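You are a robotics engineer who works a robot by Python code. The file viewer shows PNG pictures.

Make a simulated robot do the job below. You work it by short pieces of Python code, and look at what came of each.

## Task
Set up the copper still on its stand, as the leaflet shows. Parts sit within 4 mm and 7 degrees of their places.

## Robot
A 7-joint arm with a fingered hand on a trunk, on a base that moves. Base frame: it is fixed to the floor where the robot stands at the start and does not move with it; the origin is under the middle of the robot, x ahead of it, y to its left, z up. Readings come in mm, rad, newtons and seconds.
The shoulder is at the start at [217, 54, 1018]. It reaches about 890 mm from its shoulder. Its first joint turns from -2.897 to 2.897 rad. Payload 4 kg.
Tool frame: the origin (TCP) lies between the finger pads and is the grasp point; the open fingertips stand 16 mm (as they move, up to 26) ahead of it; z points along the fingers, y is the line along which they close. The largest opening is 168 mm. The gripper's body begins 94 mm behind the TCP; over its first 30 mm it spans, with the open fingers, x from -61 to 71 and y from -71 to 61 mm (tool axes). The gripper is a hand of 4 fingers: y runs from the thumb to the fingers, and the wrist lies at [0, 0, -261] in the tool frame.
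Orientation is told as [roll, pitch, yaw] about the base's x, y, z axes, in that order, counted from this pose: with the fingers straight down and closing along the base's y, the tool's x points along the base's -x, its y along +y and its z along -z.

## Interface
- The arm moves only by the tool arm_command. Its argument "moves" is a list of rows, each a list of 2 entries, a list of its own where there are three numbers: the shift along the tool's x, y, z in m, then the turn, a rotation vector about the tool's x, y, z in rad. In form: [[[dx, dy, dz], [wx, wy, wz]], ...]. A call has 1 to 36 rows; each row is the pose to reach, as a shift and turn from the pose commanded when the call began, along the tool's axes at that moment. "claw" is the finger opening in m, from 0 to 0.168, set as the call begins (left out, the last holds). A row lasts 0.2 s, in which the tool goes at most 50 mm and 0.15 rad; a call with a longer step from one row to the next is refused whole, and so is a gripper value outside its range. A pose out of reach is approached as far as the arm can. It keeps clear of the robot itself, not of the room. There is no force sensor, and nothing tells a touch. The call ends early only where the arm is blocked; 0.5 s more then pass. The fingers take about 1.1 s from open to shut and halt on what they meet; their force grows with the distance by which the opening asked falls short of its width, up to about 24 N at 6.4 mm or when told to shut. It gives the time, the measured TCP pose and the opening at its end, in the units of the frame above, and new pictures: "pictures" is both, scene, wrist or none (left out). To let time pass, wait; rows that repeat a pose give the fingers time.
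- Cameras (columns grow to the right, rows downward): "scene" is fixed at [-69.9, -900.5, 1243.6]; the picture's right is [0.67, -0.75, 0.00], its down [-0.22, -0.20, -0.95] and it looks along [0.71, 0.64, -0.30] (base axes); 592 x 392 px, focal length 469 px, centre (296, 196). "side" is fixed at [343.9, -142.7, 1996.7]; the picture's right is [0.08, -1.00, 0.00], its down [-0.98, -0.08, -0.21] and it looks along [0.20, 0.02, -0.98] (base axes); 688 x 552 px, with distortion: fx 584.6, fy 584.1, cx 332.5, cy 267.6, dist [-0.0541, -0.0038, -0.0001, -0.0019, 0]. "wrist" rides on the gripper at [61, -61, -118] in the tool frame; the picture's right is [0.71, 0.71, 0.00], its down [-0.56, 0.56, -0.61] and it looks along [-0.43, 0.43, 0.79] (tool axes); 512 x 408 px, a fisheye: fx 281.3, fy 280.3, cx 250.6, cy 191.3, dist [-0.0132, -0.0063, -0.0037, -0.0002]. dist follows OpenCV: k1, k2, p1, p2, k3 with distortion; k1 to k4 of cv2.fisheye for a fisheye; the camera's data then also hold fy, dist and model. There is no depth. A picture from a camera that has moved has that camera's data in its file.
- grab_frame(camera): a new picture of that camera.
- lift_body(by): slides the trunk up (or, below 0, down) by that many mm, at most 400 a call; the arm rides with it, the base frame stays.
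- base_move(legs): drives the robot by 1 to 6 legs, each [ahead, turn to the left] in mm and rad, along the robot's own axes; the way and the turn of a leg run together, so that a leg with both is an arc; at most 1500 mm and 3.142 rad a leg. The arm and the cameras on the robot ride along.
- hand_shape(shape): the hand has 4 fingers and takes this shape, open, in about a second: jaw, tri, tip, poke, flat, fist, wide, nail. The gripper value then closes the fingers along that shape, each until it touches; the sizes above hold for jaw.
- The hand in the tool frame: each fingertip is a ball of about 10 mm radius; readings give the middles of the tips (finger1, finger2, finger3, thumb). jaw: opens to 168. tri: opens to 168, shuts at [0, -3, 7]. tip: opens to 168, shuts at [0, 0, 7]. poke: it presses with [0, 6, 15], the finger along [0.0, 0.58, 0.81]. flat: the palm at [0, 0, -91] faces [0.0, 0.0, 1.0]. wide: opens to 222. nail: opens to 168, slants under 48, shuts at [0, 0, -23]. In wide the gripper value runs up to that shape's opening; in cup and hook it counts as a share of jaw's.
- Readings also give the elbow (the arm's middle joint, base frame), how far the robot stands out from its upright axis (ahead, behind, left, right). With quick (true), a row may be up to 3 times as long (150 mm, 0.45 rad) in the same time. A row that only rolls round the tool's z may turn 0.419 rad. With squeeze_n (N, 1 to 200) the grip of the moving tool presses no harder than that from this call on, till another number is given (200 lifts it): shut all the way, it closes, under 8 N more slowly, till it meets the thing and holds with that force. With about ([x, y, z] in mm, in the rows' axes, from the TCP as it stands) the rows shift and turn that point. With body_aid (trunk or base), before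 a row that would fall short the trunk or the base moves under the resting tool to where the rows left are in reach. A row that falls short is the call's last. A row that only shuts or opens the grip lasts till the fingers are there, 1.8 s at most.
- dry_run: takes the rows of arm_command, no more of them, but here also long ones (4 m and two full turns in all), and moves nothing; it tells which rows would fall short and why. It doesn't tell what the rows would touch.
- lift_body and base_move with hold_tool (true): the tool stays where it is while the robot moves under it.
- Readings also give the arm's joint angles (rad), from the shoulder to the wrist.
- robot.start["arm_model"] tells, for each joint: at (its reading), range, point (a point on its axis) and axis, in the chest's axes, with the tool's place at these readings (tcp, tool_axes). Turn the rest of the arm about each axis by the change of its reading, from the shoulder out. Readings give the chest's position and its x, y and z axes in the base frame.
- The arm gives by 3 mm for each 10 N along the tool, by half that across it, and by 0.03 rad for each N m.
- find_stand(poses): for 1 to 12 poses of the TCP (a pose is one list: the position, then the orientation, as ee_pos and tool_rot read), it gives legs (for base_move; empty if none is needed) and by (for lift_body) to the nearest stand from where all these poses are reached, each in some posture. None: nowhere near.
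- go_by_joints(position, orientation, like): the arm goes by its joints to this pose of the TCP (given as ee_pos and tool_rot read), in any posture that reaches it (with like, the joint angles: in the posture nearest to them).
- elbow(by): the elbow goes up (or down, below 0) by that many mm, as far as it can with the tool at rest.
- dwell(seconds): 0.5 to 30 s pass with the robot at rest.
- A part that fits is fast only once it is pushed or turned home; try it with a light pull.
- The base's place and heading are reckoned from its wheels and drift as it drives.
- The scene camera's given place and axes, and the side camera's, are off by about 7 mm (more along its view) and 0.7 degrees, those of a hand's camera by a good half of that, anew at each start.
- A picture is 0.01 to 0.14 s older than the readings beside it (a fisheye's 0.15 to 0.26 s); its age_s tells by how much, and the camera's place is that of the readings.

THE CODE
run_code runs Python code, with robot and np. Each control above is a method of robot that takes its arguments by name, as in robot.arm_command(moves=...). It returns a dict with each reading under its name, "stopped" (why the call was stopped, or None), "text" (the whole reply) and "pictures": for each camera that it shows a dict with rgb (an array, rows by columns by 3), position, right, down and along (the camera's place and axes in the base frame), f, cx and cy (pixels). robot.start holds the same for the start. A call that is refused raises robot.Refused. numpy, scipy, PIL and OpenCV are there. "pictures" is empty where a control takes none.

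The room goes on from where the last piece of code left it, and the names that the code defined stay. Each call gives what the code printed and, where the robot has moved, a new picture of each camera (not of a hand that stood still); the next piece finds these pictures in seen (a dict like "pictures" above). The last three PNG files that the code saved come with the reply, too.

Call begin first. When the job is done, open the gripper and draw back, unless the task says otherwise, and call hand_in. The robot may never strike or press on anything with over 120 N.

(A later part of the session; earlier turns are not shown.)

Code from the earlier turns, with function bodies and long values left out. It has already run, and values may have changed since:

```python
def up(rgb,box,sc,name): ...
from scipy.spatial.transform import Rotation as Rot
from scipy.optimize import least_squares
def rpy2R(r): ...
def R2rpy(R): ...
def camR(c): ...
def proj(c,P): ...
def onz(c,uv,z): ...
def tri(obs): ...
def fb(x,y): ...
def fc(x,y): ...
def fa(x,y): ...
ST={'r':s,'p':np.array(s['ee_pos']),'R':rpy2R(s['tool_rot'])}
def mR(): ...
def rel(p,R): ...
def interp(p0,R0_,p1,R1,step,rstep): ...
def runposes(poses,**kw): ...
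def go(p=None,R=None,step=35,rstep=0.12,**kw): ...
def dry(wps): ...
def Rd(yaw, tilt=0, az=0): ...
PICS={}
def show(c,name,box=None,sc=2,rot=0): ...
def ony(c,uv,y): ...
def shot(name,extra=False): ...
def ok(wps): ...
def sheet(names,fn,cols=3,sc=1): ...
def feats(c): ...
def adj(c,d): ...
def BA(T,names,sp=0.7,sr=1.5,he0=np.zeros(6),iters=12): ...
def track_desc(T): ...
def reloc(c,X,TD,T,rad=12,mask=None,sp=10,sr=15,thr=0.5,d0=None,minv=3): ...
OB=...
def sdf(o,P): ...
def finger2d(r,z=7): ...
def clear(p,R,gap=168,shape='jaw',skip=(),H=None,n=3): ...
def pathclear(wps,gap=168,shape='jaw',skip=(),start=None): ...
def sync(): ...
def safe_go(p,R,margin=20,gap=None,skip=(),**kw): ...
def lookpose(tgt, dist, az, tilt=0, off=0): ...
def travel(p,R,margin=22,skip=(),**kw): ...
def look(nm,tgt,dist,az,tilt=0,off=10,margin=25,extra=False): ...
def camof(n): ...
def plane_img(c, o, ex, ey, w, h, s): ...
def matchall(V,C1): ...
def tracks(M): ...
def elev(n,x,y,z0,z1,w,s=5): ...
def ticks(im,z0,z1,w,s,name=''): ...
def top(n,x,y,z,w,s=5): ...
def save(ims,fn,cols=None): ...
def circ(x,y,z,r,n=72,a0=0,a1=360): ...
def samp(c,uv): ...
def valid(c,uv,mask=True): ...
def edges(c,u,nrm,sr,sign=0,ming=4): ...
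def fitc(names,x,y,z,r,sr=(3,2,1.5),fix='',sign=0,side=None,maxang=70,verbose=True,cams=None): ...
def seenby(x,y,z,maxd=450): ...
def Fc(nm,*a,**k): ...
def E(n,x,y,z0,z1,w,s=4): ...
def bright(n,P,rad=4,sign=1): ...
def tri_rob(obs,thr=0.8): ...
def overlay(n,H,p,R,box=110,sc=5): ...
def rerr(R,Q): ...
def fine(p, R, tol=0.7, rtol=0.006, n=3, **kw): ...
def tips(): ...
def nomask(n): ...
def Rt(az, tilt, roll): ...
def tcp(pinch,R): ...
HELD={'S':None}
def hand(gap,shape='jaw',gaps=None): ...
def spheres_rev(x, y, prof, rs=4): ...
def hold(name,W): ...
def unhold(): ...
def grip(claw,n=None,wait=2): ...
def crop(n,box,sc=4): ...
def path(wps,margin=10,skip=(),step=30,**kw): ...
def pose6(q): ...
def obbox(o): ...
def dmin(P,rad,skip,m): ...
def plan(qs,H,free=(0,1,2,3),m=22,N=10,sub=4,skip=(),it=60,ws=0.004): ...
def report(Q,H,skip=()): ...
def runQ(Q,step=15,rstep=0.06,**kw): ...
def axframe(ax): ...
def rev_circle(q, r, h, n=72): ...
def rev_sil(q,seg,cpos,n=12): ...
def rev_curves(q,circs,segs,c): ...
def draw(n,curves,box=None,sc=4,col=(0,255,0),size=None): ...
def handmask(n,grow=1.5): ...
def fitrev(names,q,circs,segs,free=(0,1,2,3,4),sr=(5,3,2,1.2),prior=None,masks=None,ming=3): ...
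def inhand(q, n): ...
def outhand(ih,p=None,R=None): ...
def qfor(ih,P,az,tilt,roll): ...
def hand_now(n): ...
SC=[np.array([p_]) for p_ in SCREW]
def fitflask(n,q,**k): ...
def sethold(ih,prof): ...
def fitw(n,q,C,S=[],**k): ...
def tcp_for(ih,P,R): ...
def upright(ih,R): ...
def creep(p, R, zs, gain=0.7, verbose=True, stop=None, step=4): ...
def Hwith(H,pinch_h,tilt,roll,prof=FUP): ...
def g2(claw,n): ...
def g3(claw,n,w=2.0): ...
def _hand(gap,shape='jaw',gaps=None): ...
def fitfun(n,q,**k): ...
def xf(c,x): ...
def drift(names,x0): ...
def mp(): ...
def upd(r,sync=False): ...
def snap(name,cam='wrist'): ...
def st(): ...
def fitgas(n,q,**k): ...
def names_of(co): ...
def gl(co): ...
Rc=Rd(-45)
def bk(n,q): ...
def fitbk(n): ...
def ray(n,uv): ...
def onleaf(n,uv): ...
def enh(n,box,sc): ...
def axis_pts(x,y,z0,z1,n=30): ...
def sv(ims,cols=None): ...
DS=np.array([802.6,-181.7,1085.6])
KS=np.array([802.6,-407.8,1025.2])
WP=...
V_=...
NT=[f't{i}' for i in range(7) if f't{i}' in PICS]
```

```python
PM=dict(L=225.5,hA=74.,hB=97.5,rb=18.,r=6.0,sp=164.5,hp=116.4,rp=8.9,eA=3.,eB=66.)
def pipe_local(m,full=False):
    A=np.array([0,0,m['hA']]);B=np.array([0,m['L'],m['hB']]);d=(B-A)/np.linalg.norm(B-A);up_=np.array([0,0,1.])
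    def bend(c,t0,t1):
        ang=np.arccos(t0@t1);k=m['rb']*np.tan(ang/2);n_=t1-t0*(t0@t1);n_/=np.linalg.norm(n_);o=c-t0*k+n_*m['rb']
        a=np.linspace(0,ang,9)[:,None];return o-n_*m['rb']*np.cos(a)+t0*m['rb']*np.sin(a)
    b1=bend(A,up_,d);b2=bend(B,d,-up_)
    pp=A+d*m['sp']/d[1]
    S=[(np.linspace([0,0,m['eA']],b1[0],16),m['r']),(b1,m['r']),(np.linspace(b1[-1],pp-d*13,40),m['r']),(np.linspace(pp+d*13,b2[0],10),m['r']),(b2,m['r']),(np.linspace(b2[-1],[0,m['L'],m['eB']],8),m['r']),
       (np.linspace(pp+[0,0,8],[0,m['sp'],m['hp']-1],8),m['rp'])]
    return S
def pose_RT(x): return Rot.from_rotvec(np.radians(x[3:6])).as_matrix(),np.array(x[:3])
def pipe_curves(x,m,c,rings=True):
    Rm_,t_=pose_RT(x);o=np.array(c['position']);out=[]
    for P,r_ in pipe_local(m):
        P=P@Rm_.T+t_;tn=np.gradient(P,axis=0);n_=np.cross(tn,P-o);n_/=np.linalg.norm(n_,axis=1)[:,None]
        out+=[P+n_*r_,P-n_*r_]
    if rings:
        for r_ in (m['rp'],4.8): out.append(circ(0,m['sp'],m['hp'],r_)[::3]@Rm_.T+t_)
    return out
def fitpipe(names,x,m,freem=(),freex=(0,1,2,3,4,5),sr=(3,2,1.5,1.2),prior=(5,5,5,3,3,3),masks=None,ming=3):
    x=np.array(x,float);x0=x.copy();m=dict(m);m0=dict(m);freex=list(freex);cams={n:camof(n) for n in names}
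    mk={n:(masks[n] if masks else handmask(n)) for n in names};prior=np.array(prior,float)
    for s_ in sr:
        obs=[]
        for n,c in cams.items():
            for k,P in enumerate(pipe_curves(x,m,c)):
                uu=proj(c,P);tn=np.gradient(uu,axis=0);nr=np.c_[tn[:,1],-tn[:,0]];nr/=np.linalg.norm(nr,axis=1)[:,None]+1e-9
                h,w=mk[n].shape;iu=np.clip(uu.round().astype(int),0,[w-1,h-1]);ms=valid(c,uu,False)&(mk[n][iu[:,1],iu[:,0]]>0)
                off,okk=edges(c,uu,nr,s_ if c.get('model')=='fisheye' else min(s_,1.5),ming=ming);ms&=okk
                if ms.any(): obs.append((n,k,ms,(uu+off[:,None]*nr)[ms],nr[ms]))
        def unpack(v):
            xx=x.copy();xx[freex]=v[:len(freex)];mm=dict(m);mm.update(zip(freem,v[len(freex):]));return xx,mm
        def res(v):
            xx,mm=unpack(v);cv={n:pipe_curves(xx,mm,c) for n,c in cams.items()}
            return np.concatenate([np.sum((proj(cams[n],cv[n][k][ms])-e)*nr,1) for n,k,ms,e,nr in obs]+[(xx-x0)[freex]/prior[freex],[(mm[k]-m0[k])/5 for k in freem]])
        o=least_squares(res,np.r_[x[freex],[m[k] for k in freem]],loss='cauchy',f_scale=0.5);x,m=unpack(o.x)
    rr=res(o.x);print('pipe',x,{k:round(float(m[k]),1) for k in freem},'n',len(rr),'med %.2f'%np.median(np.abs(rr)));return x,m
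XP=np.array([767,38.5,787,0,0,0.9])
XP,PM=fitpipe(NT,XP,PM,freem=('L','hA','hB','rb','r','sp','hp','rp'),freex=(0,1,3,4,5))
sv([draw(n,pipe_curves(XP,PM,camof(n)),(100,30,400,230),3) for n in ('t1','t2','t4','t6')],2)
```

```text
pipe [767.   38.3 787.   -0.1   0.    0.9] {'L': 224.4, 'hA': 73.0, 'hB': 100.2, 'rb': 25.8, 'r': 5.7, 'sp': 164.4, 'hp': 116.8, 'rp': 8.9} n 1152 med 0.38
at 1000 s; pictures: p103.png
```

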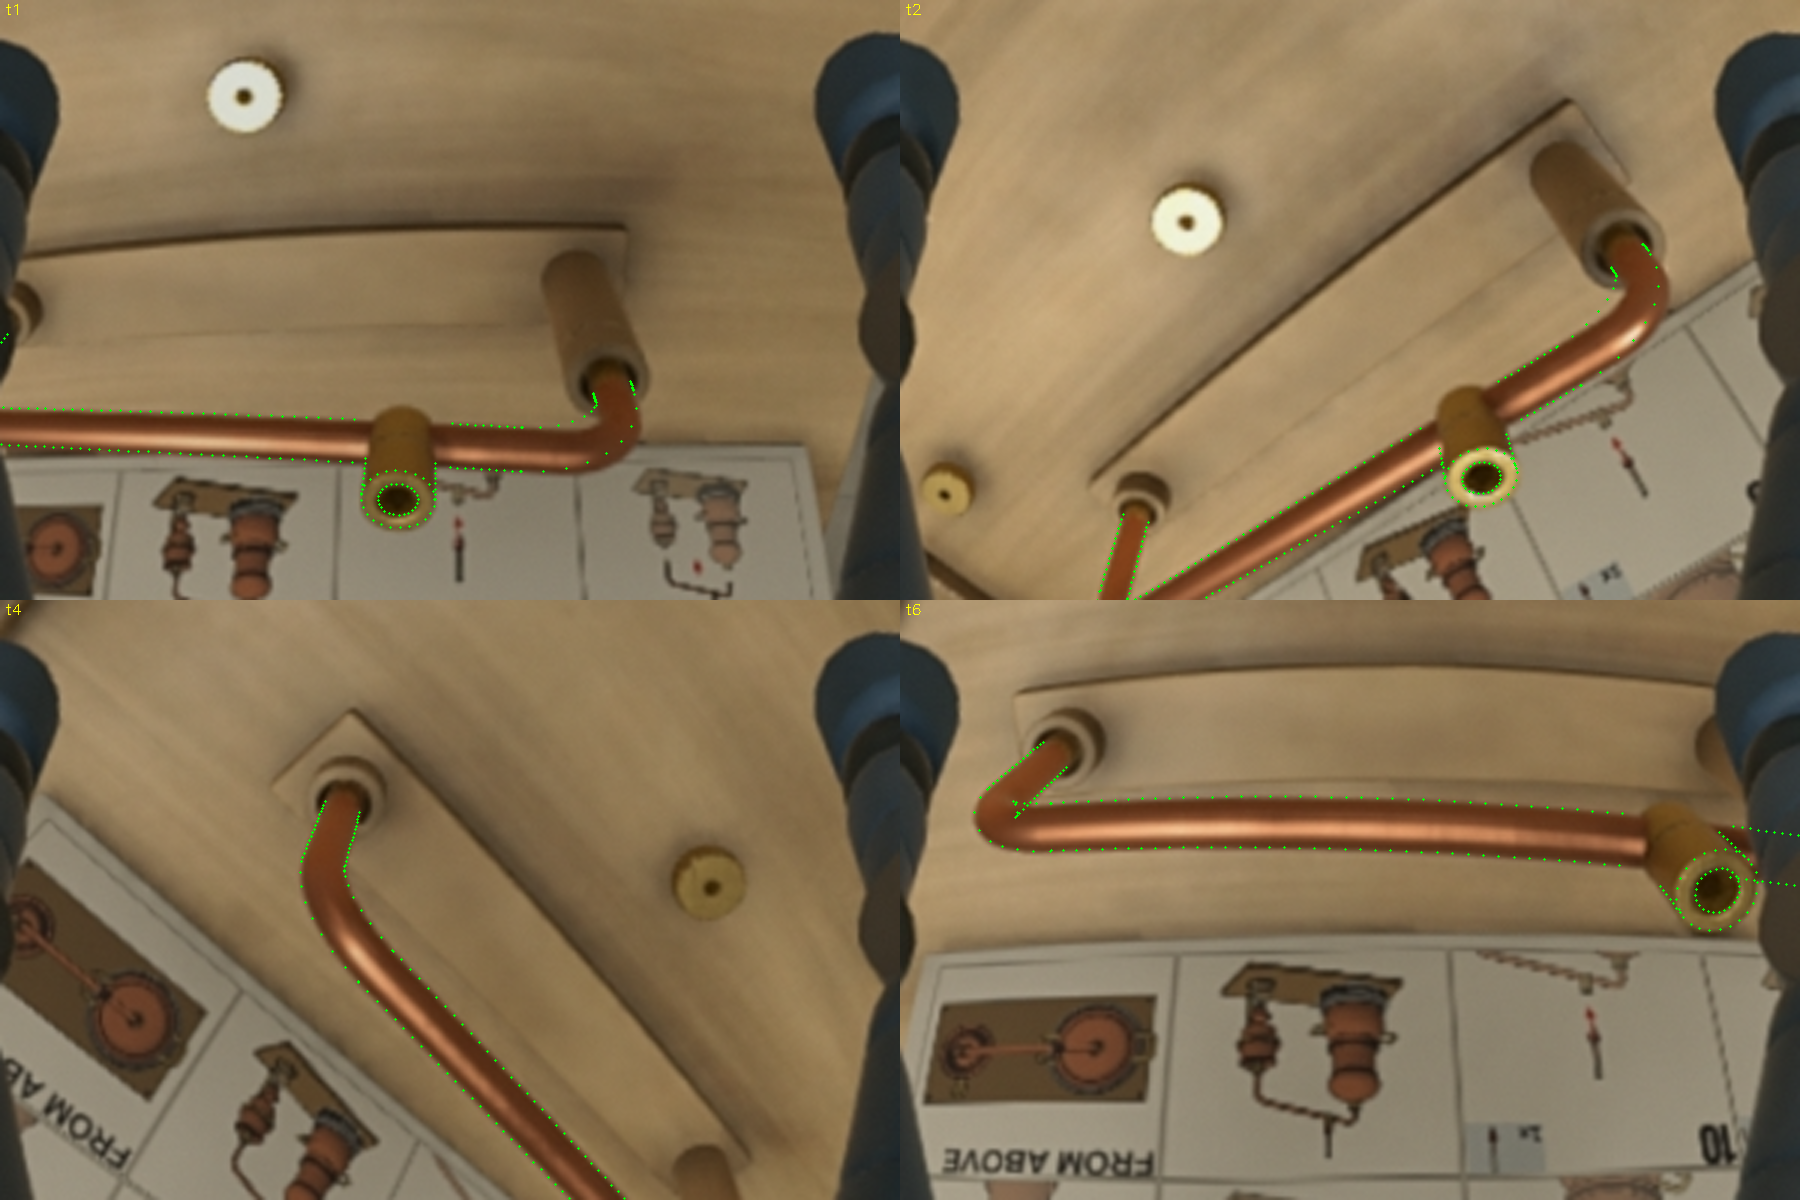

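```python
Rm_,t_=pose_RT(XP)
sg=111.
G_=Rm_@np.array([0,sg,PM['hA']+sg*(PM['hB']-PM['hA'])/PM['L']])+t_;print(G_)
Rp=Rd(-45+XP[5],6.9,90+XP[5]);pg=G_-7.3*Rp[:,2];print(pg)
grip(0.056,wait=3)
print(clear(pg,Rp,56),ok([(pg+[0,0,35],Rp),(pg,Rp),(pg+[0,0,60],Rp)])[0])
path([(pg+[0,0,45],Rp)],margin=10)
creep(pg,Rp,pg[2]+np.array([25,14,6,2,0]),gain=0.6,step=8)
shot('t7',True)
x7,_=fitpipe(['t7'],XP,PM,freex=(0,1,2),prior=(2,2,2,1,1,1))
sv([draw('t7',pipe_curves(XP,PM,camof('t7')),(0,40,512,300),3)])
```

```text
[765.2 149.4 873.3]
[765.2 148.5 880.6]
gap 55.8 tips [[37.0, 0.5, 7.1], [0.4, 37.2, 6.5], [-37.2, 0.5, 7.1], [-0.2, -37.5, 7.3]] p [789.6 129.1 933.9]
[(9.1, 'pipe', 'f2t'), (74.9, 'leaf', 'f3n'), (96.0, 'nuts', 'f4t')] True
clear (23.1, 'pipe', 'f2t', [765.0, 149.0, 926.0])
z 905.6 lag -2.7 exy [-0.1  0.6] rot [-0.3  0.2  3.2] tipz [6.6 6.5 7.1 7.3] gap 56.2
z 894.6 lag -1.4 exy [1.4 0.8] rot [ 0.4 -0.5  2.2] tipz [6.6 6.5 7.1 7.3] gap 56.2
z 886.6 lag -3.2 exy [ 0.6 -0.2] rot [0.4 0.9 5.2] tipz [6.6 6.5 7.1 7.3] gap 56.2
z 882.6 lag -1.9 exy [-0.6 -0. ] rot [-0.3  0.2  4.2] tipz [6.6 6.5 7.1 7.3] gap 56.2
z 880.6 lag -1.7 exy [ 1.  -0.9] rot [-0.3  0.2  4.2] tipz [6.6 6.5 7.1 7.3] gap 56.2
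pipe [766.   37.6 787.6  -0.1   0.    0.9] {} n 62 med 0.24
at 1008 s; pictures: scene, wrist, side, p104.png
```

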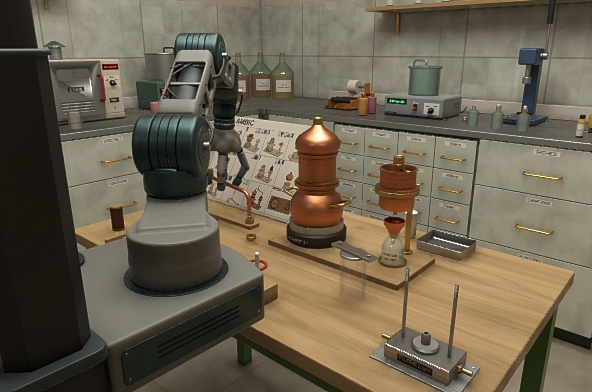

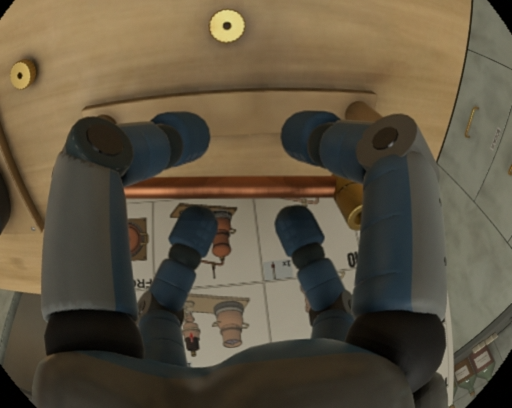

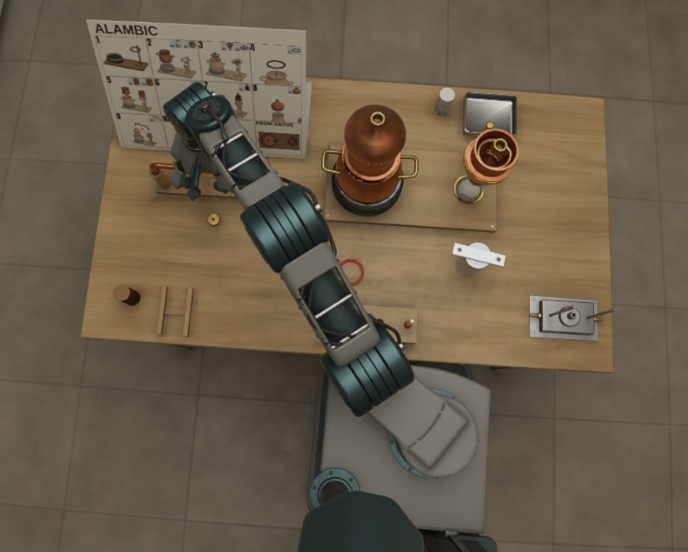

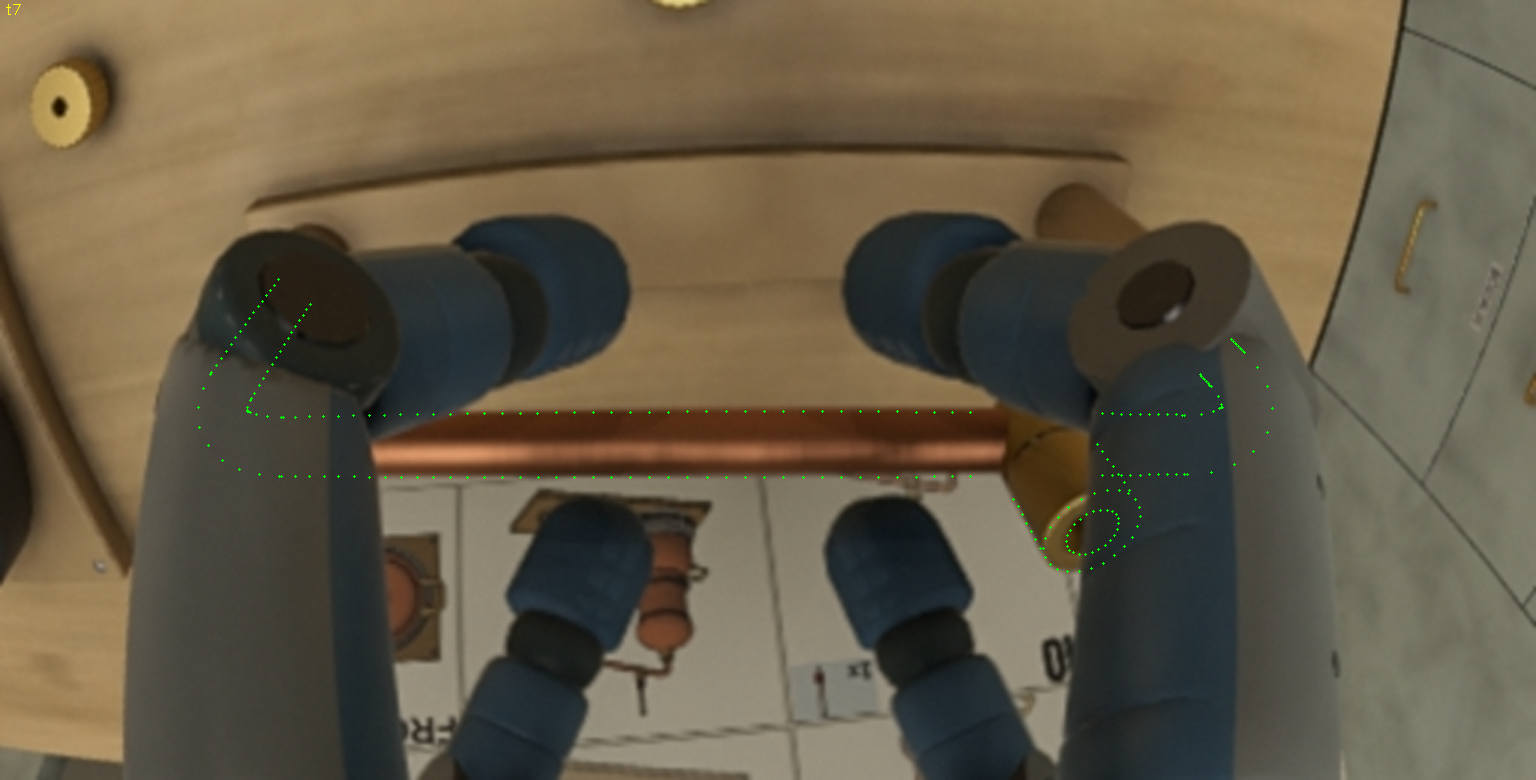

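```python
go(ST['p']+[-0.5,0.3,1.2],ST['R'],step=2);print(mp()-pg)
grip(0.0,4,wait=6)
shot('t8',True)
grip(0.0,12,wait=3)
shot('t9',True)
sv([draw(n,pipe_curves(XP,PM,camof(n)),(30,80,480,270),4) for n in ('t8','t9')],1)
```

```text
[-0.8  1.   0. ]
gap 18.3 tips [[18.2, -0.4, 6.4], [-0.1, 19.9, 6.8], [-20.7, -0.1, 6.9], [0.0, -18.2, 7.0]] p [764.5 149.3 880.6]
gap 18.5 tips [[16.7, 0.1, 5.8], [-0.2, 18.0, 7.0], [-18.8, -0.6, 6.0], [-0.3, -17.5, 6.1]] p [764.5 149.5 880.3]
at 1013 s; pictures: scene, wrist, side, p105.png
```

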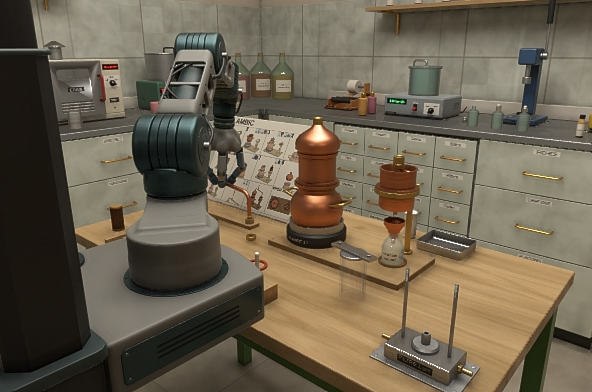

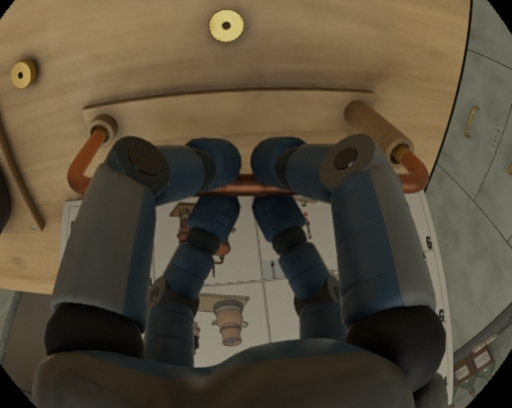

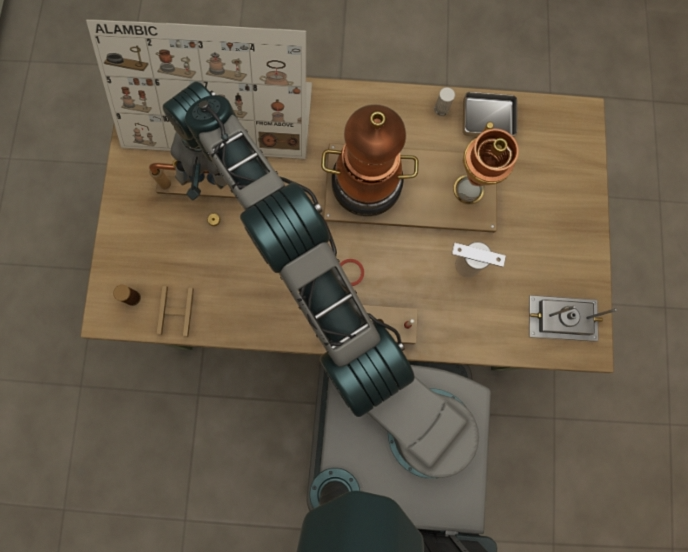

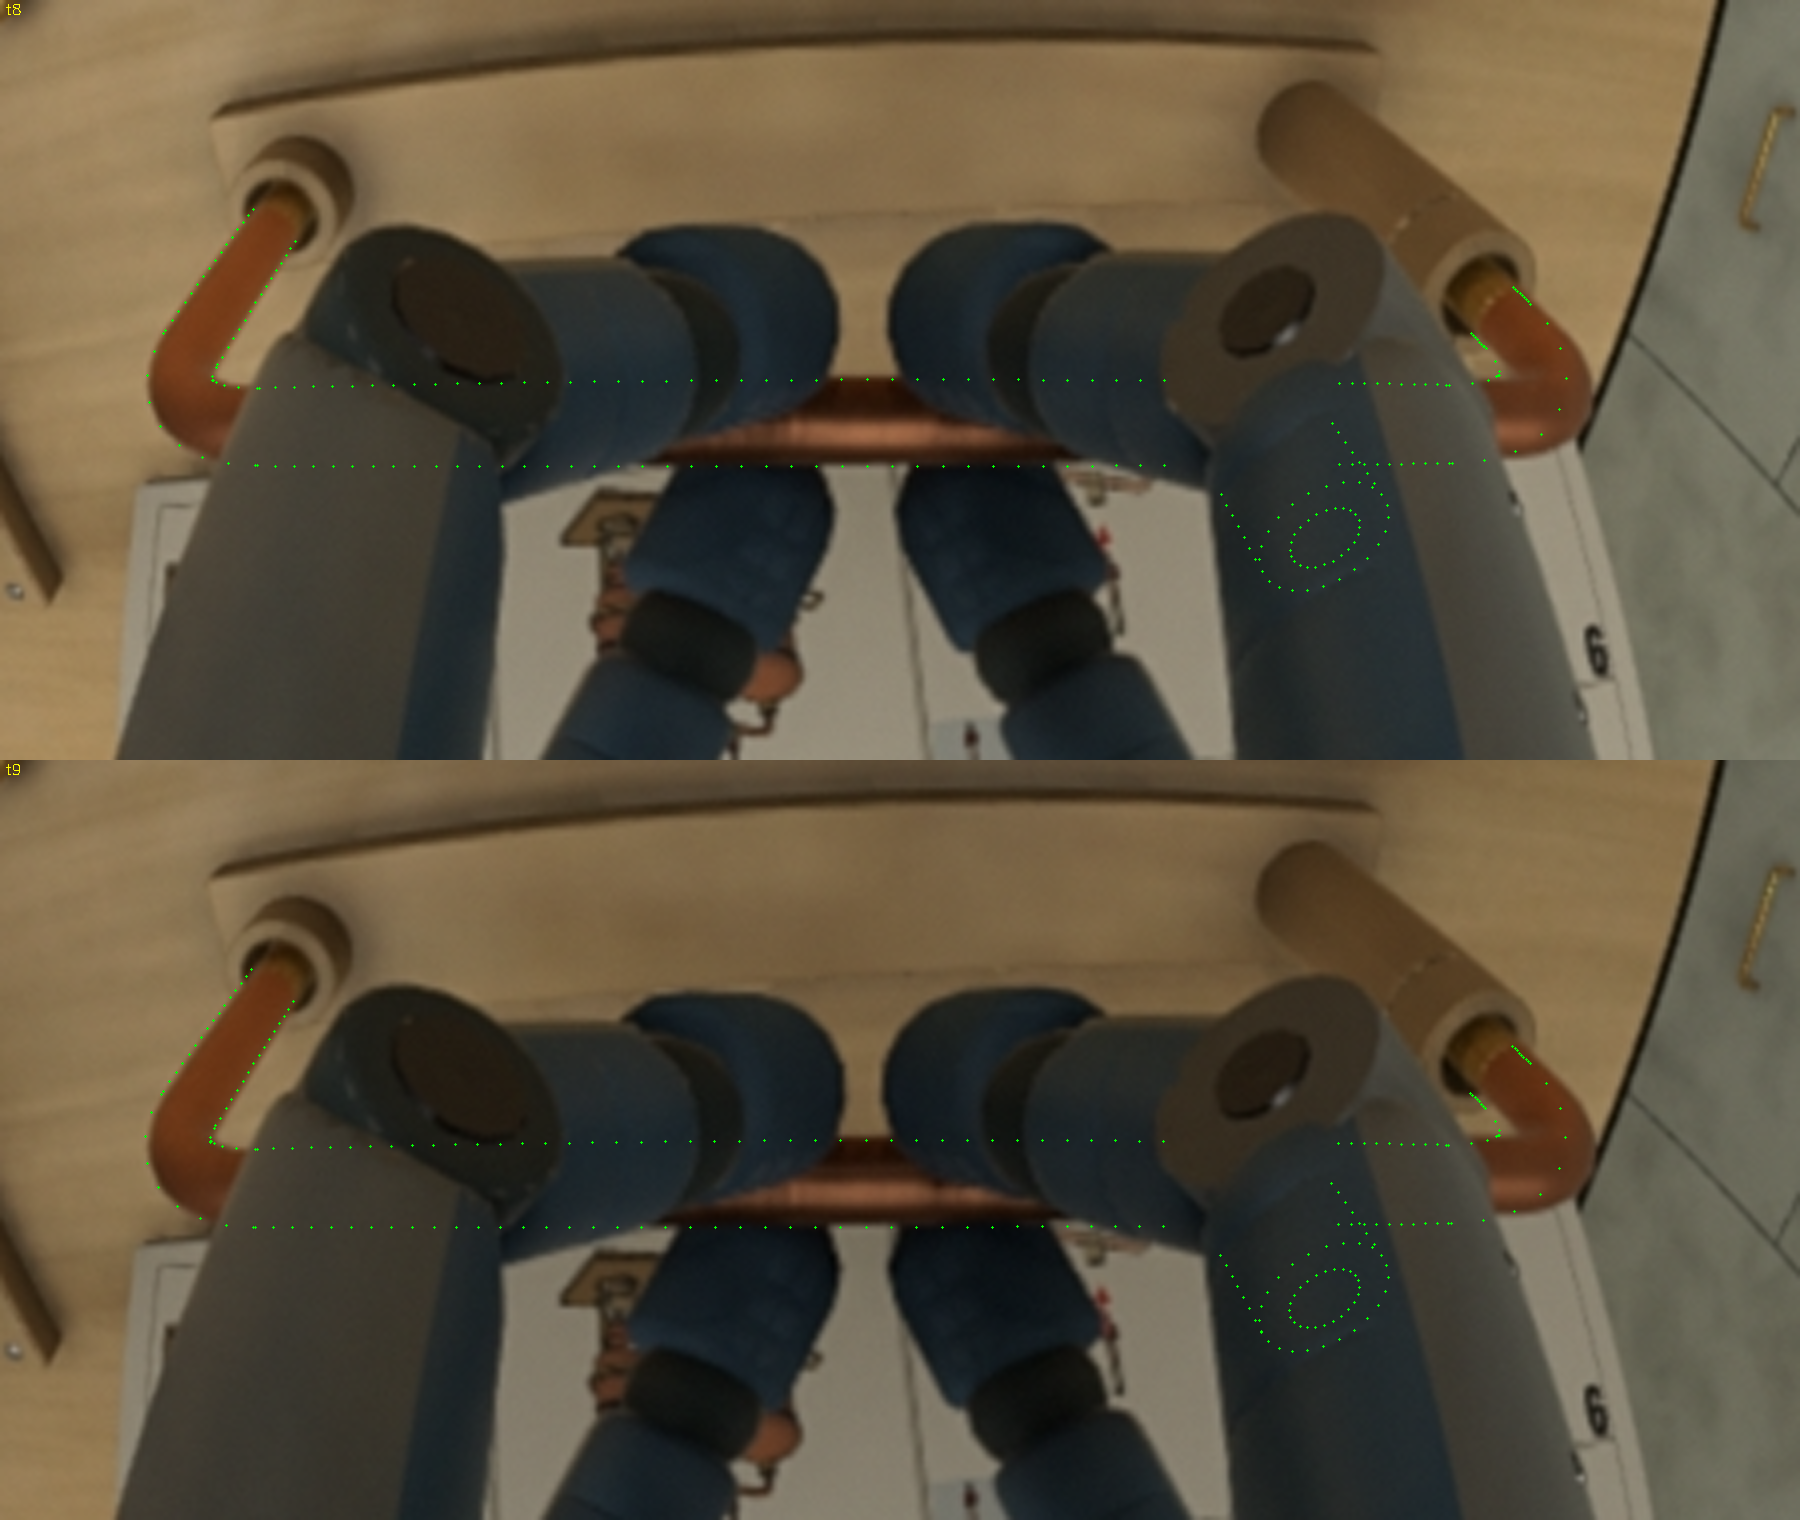

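```python
go(ST['p']+[0,0,9],ST['R'],step=3);print(mp(),tips())
shot('u0')
upd(robot.dwell(seconds=4))
shot('u1',True);print(tips())
sv([crop(n,(30,90,480,230),4) for n in ('t9','u0','u1')],1)
```

```text
[763.4 148.7 889.6] [[ 16.7   0.1   5.8]
 [  0.2  17.5   6.3]
 [-17.7   0.1   5.9]
 [ -0.3 -17.5   6.1]]
[[ 16.7   0.1   5.8]
 [ -0.5  18.3   6.3]
 [-18.7   0.1   7.4]
 [ -0.3 -17.5   6.1]]
at 1019 s; pictures: scene, wrist, side, p106.png
```

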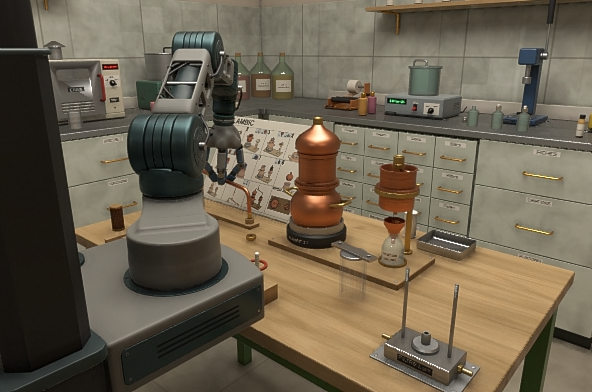

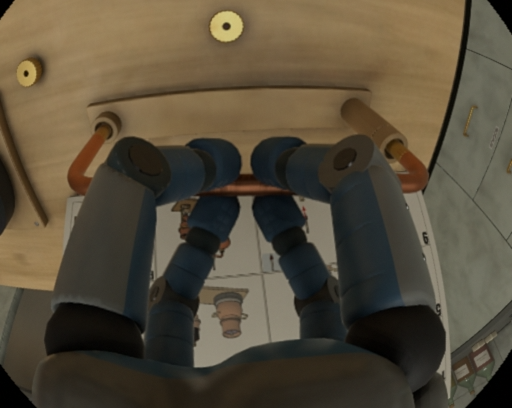

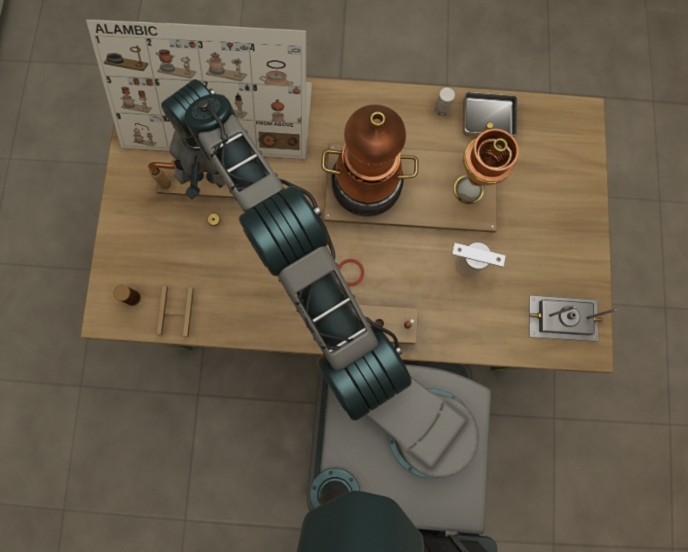

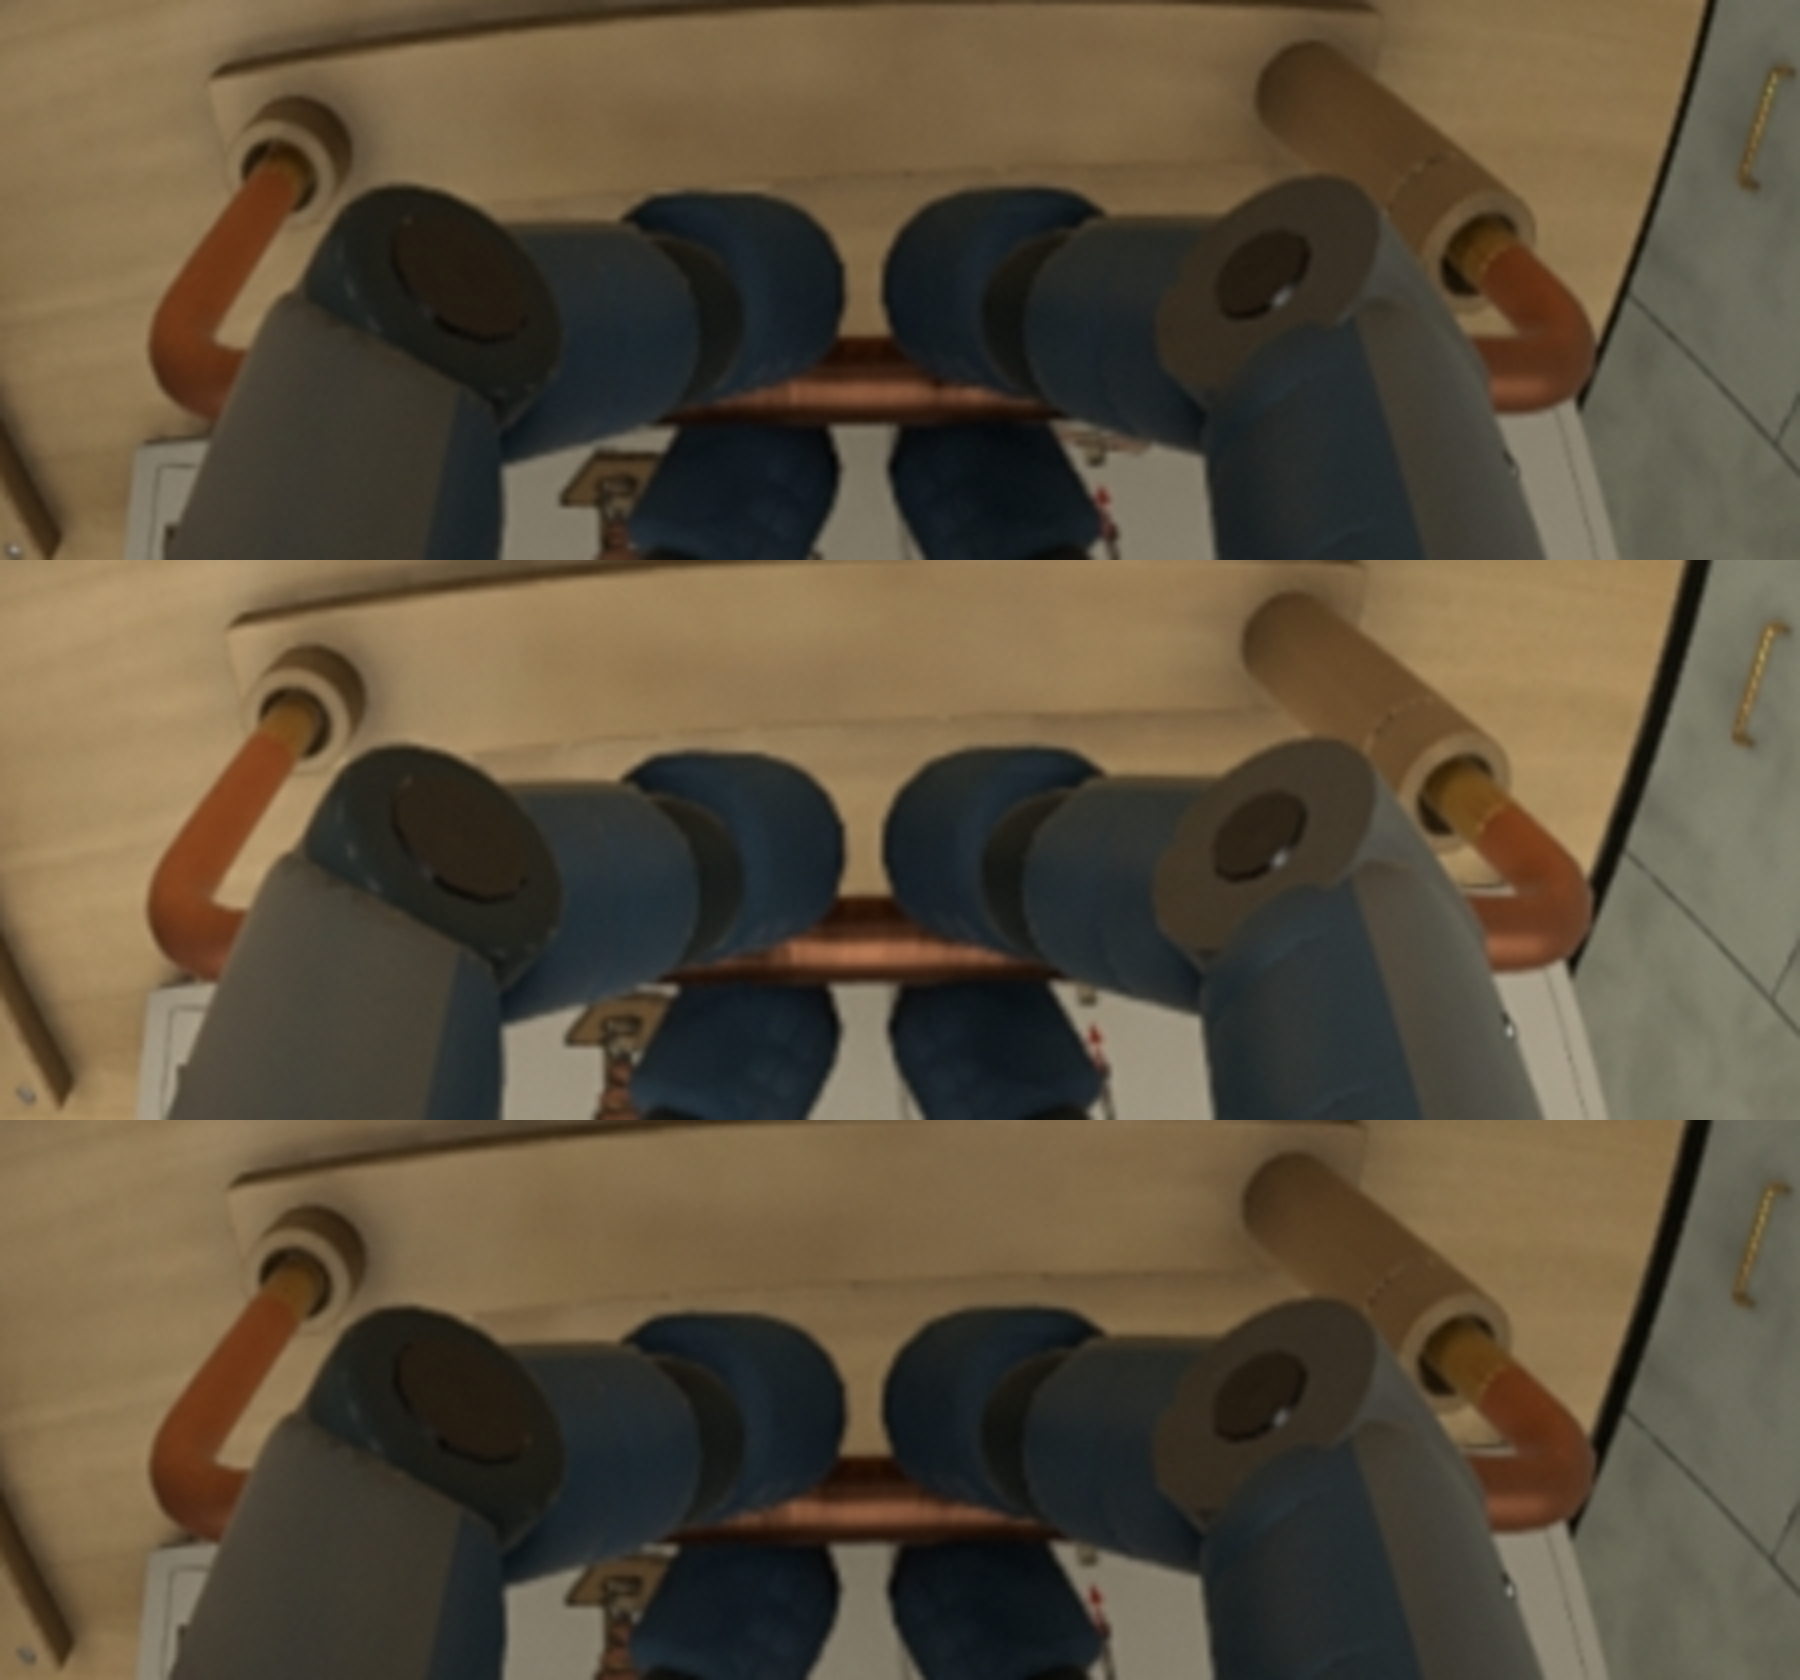

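```python
creep(pg,Rp,pg[2]+np.array([16,23,30]),gain=0.4,step=4)
shot('u2',True)
creep(pg,Rp,pg[2]+np.array([45]),gain=0.4,step=6)
shot('u3',True)
HA=fitc(['t0','t2','t4','t5','t6'],767,38.3,787,12.5);HB=fitc(['t1','t2','t3'],763.5,263.3,848,12.5)
sv([crop(n,(30,90,480,230),4) for n in ('u2','u3')],1)
```

```text
z 896.6 lag -2.8 exy [-0.5  0.8] rot [-0.3  0.2  4.2] tipz [5.8 6.3 5.6 6.1] gap 18.3
z 903.6 lag -2.6 exy [ 0.6 -1.3] rot [0.4 2.3 3.3] tipz [5.8 6.3 5.6 6.1] gap 18.3
z 910.6 lag -1.1 exy [-0.3  0.6] rot [0.4 2.3 3.3] tipz [5.8 6.3 5.6 6.1] gap 18.3
z 925.6 lag -0.7 exy [ 0.8 -0.1] rot [0.4 2.3 3.3] tipz [5.8 6.3 5.6 6.1] gap 18.6
fit [767.4  37.8 786.8  13.2] views 5 n 306 med 0.40
fit [764.3 262.8 847.3  13.1] views 3 n 174 med 0.32
at 1024 s; pictures: scene, wrist, side, p107.png
```

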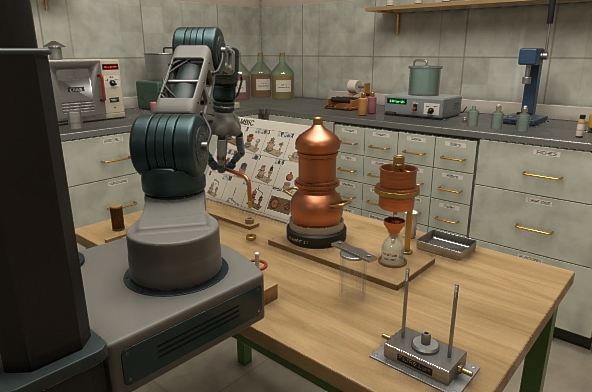

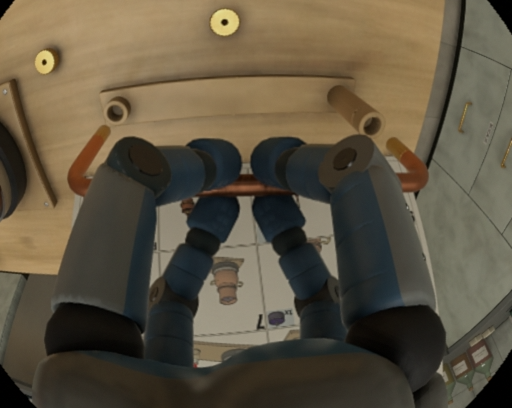

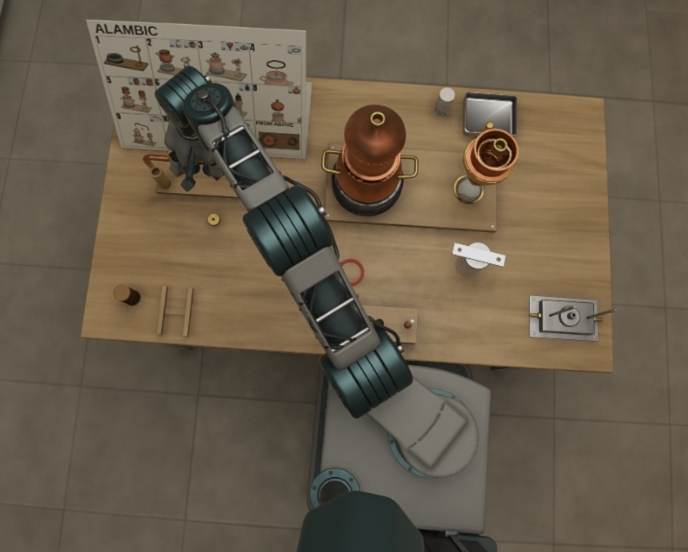

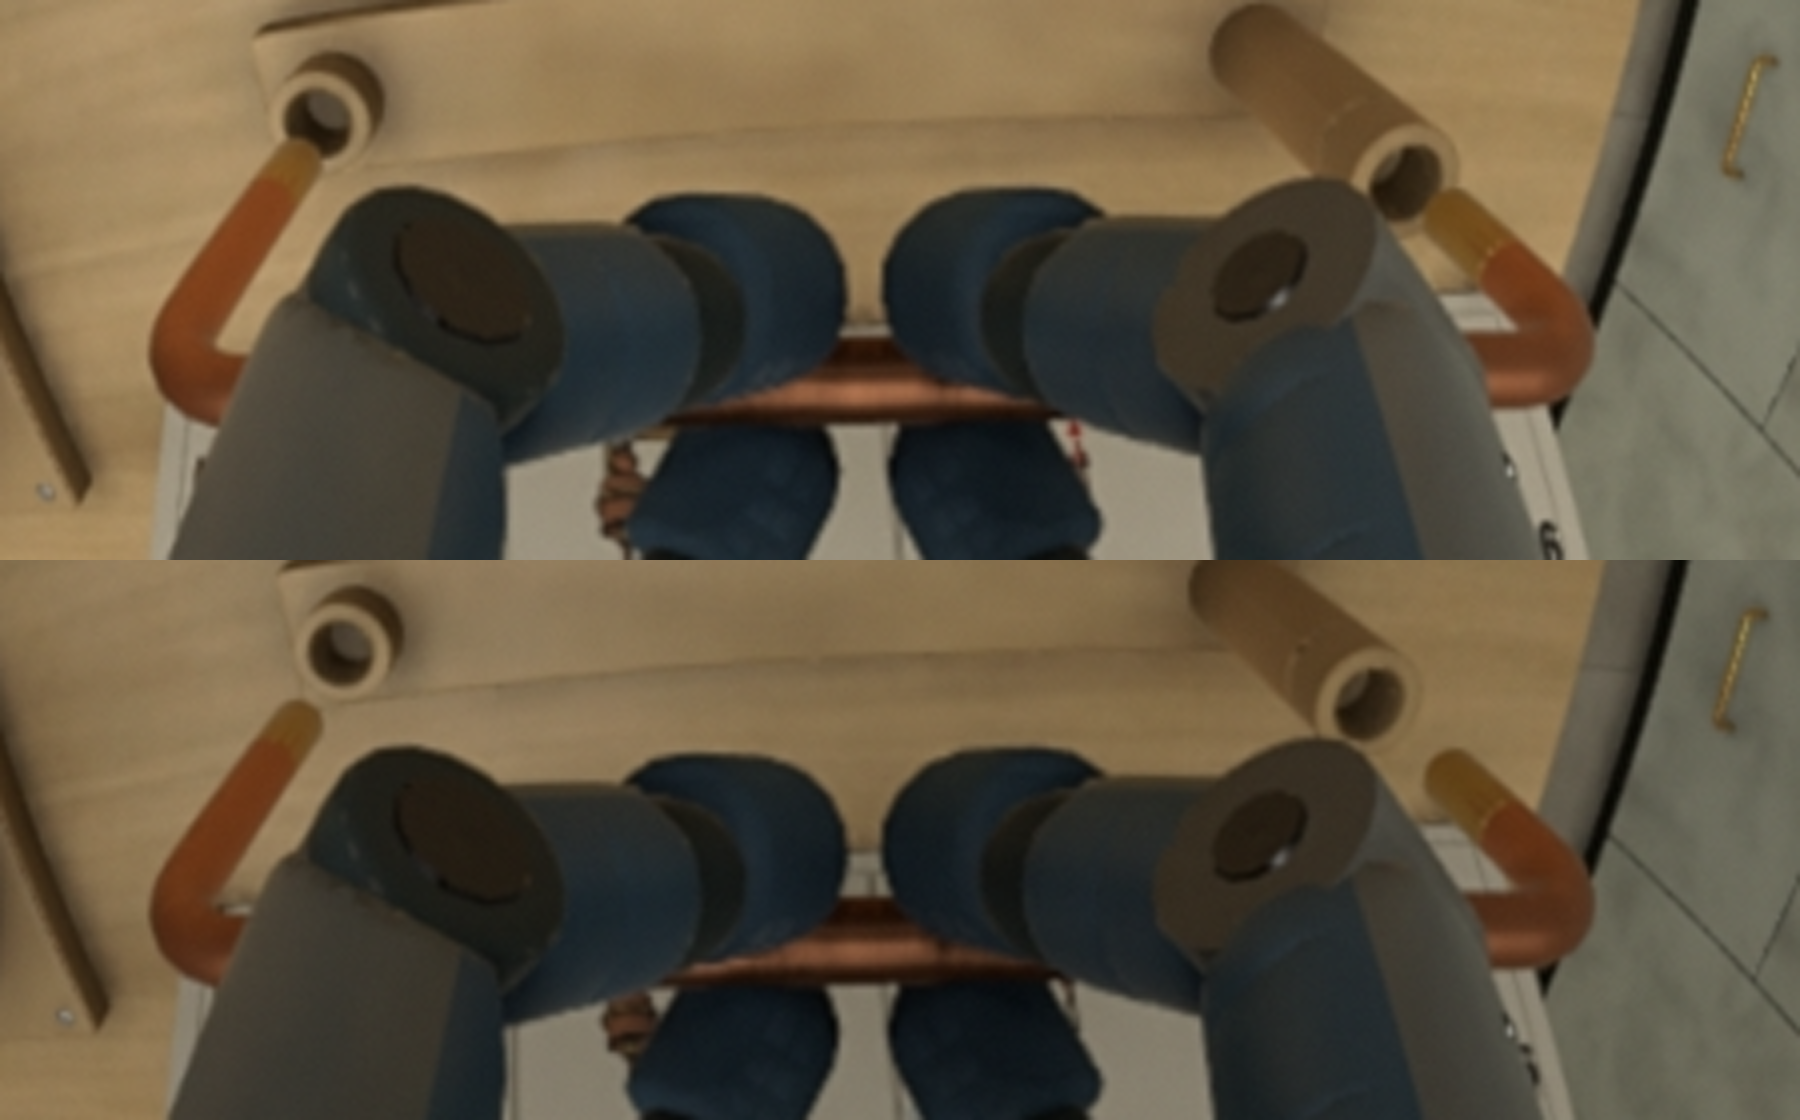

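```python
PM.update(L=225.0,eA=-14.,eB=46.5)
def pipe_inhand(x,n):
    c=PICS[n];Rm_,t_=pose_RT(x);return c['tR'].T@Rm_,c['tR'].T@(t_-c['tp'])
def pipe_world(T,p=None,R=None):
    p=mp() if p is None else p;R=mR() if R is None else R
    return np.r_[p+R@T[1],np.degrees(Rot.from_matrix(R@T[0]).as_rotvec())]
def pipe_tcp(T,x):
    Rm_,t_=pose_RT(x);R=Rm_@T[0].T;return t_-R@T[1],R
XP0=np.array([767.2,38.1,787,0,0,0.85])
TP=pipe_inhand(XP0,'t8')
S_=[]
for P,r_ in pipe_local(PM):
    for a_ in P: S_.append([*(TP[0]@a_+TP[1]),r_])
HELD['S']=np.array(S_)
OB['holder']=[('cyl',764,263,13.5,761,848),('cyl',767.4,38,13.5,761,787),('box',(745,18,761),(785,282,770))];OB.pop('pipe')
XT=np.array([802.6,-407.25,1025.2,0,0,0])
pt,Rt_=pipe_tcp(TP,XT);print(pt)
WP=[(np.array([740,140,1000.]),Rp),(np.array([690,40,1120.]),Rp),(np.array([680,-120,1185.]),Rt_),(np.array([700,-296,1185.]),Rt_),(np.r_[pt[:2],1185],Rt_),(pt+[0,0,45],Rt_)]
path(WP,margin=15,step=16)
fine(pt+[0,0,42],Rt_)
print(mp(),tips(),ST['r']['joint angles'],pipe_world(TP))
shot('u4',True)
SC=[circ(*DS,9.4),circ(*DS,11.8),circ(*KS,9.4),circ(*KS,11.8)]
xw=pipe_world(TP)
sv([draw('u4',SC+pipe_curves(xw,PM,camof('u4')),(30,80,480,230),4),draw('u4_scene',SC+pipe_curves(xw,PM,camof('u4_scene')),(290,70,440,170),10)],1)
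```

```text
[ 801.5 -296.  1118.8]
clear (24.0, 'dome', 'held', [802.0, -296.0, 1164.0])
Traceback (most recent call last):
  File "code165", line 19, in <module>
    path(WP,margin=15,step=16)
    ~~~~^^^^^^^^^^^^^^^^^^^^^^
  File "code31", line 7, in path
    if not o: raise RuntimeError(t)
              ^^^^^^^^^^^^^^^^^^^^^
RuntimeError: would fall short: row 2, 3, 4, 5, 6 (row 2: the arm can't take that pose from this posture; short by 29.0 mm and 0.0 rad; another posture of the arm reaches the last pose; with body_aid the robot looks for a place from which the rows are in reach)
fingertips at the last pose, as now bent (base frame): [[795.0, -284.0, 1157.0], [819.0, -283.0, 1157.0], [820.0, -309.0, 1154.0], [795.0, -307.0, 1155.0]]
at 1024 s; pictures: scene, wrist, side
```

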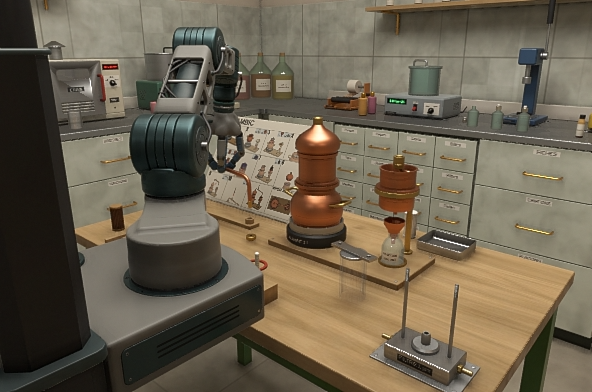

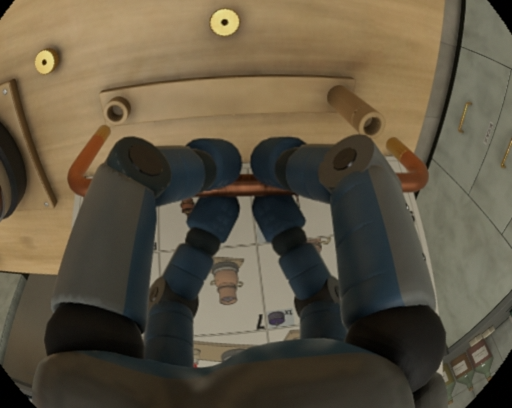

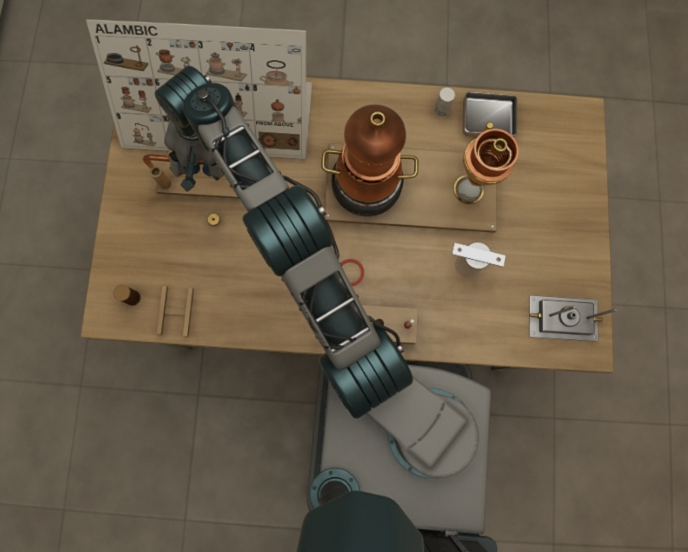

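```python
print(ST['r']['joint angles'],ST['r']['trunk travel left (down, up)'])
c1=[(np.array([730,120,970.]),Rp),(np.array([690,30,1020.]),Rp),(np.array([670,-80,1080.]),Rt_),(np.array([680,-200,1140.]),Rt_),(np.array([710,-296,1168.]),Rt_),(np.r_[pt[:2],1165],Rt_),(pt+[0,0,20],Rt_),(pt,Rt_)]
print(ok(c1)[1][:400]);print(pathclear(c1[:-2],18,'jaw',()))
for z in (1160,1180,1200,1220,1240,1260):
    print(z,robot.find_stand(poses=[[802+4,-242,z,0,0,-0.785]])['text'][:150])
```

```text
[-0.967, 0.319, 0.785, 1.117, -0.246, 1.157, 0.065] [-567.0, 23.0]
would fall short: row 4, 5, 6, 7, 8 (row 4: joint 5 at its end (1 is at the shoulder); short by 30.0 mm and 0.0 rad; another posture of the arm reaches the last pose; with body_aid the robot looks for a place from which the rows are in reach)
fingertips at the last pose, as now bent (base frame): [[795.0, -284.0, 1112.0], [819.0, -283.0, 1113.0], [820.0, -309.0, 1109.0], [795.0, -308.0, 1110.0]]
(25.2, 'dome', 'held', [802.0, -296.0, 1165.0])
1160 legs: [[0.0, 0.785], [318.2, 0.0], [0.0, -1.047]]
by: 0.0
1180 legs: [[0.0, 0.785], [318.2, 0.0], [0.0, -1.047]]
by: 0.0
1200 legs: [[0.0, 0.785], [318.2, 0.0], [0.0, -1.047]]
by: 0.0
1220 legs: [[0.0, 0.785], [318.2, 0.0], [0.0, -1.047]]
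by: 0.0
1240 legs: [[0.0, 0.785], [318.2, 0.0], [0.0, -1.047]]
by: 0.0
1260 legs: None
by: None
at 1024 s; pictures: scene, wrist, side
```

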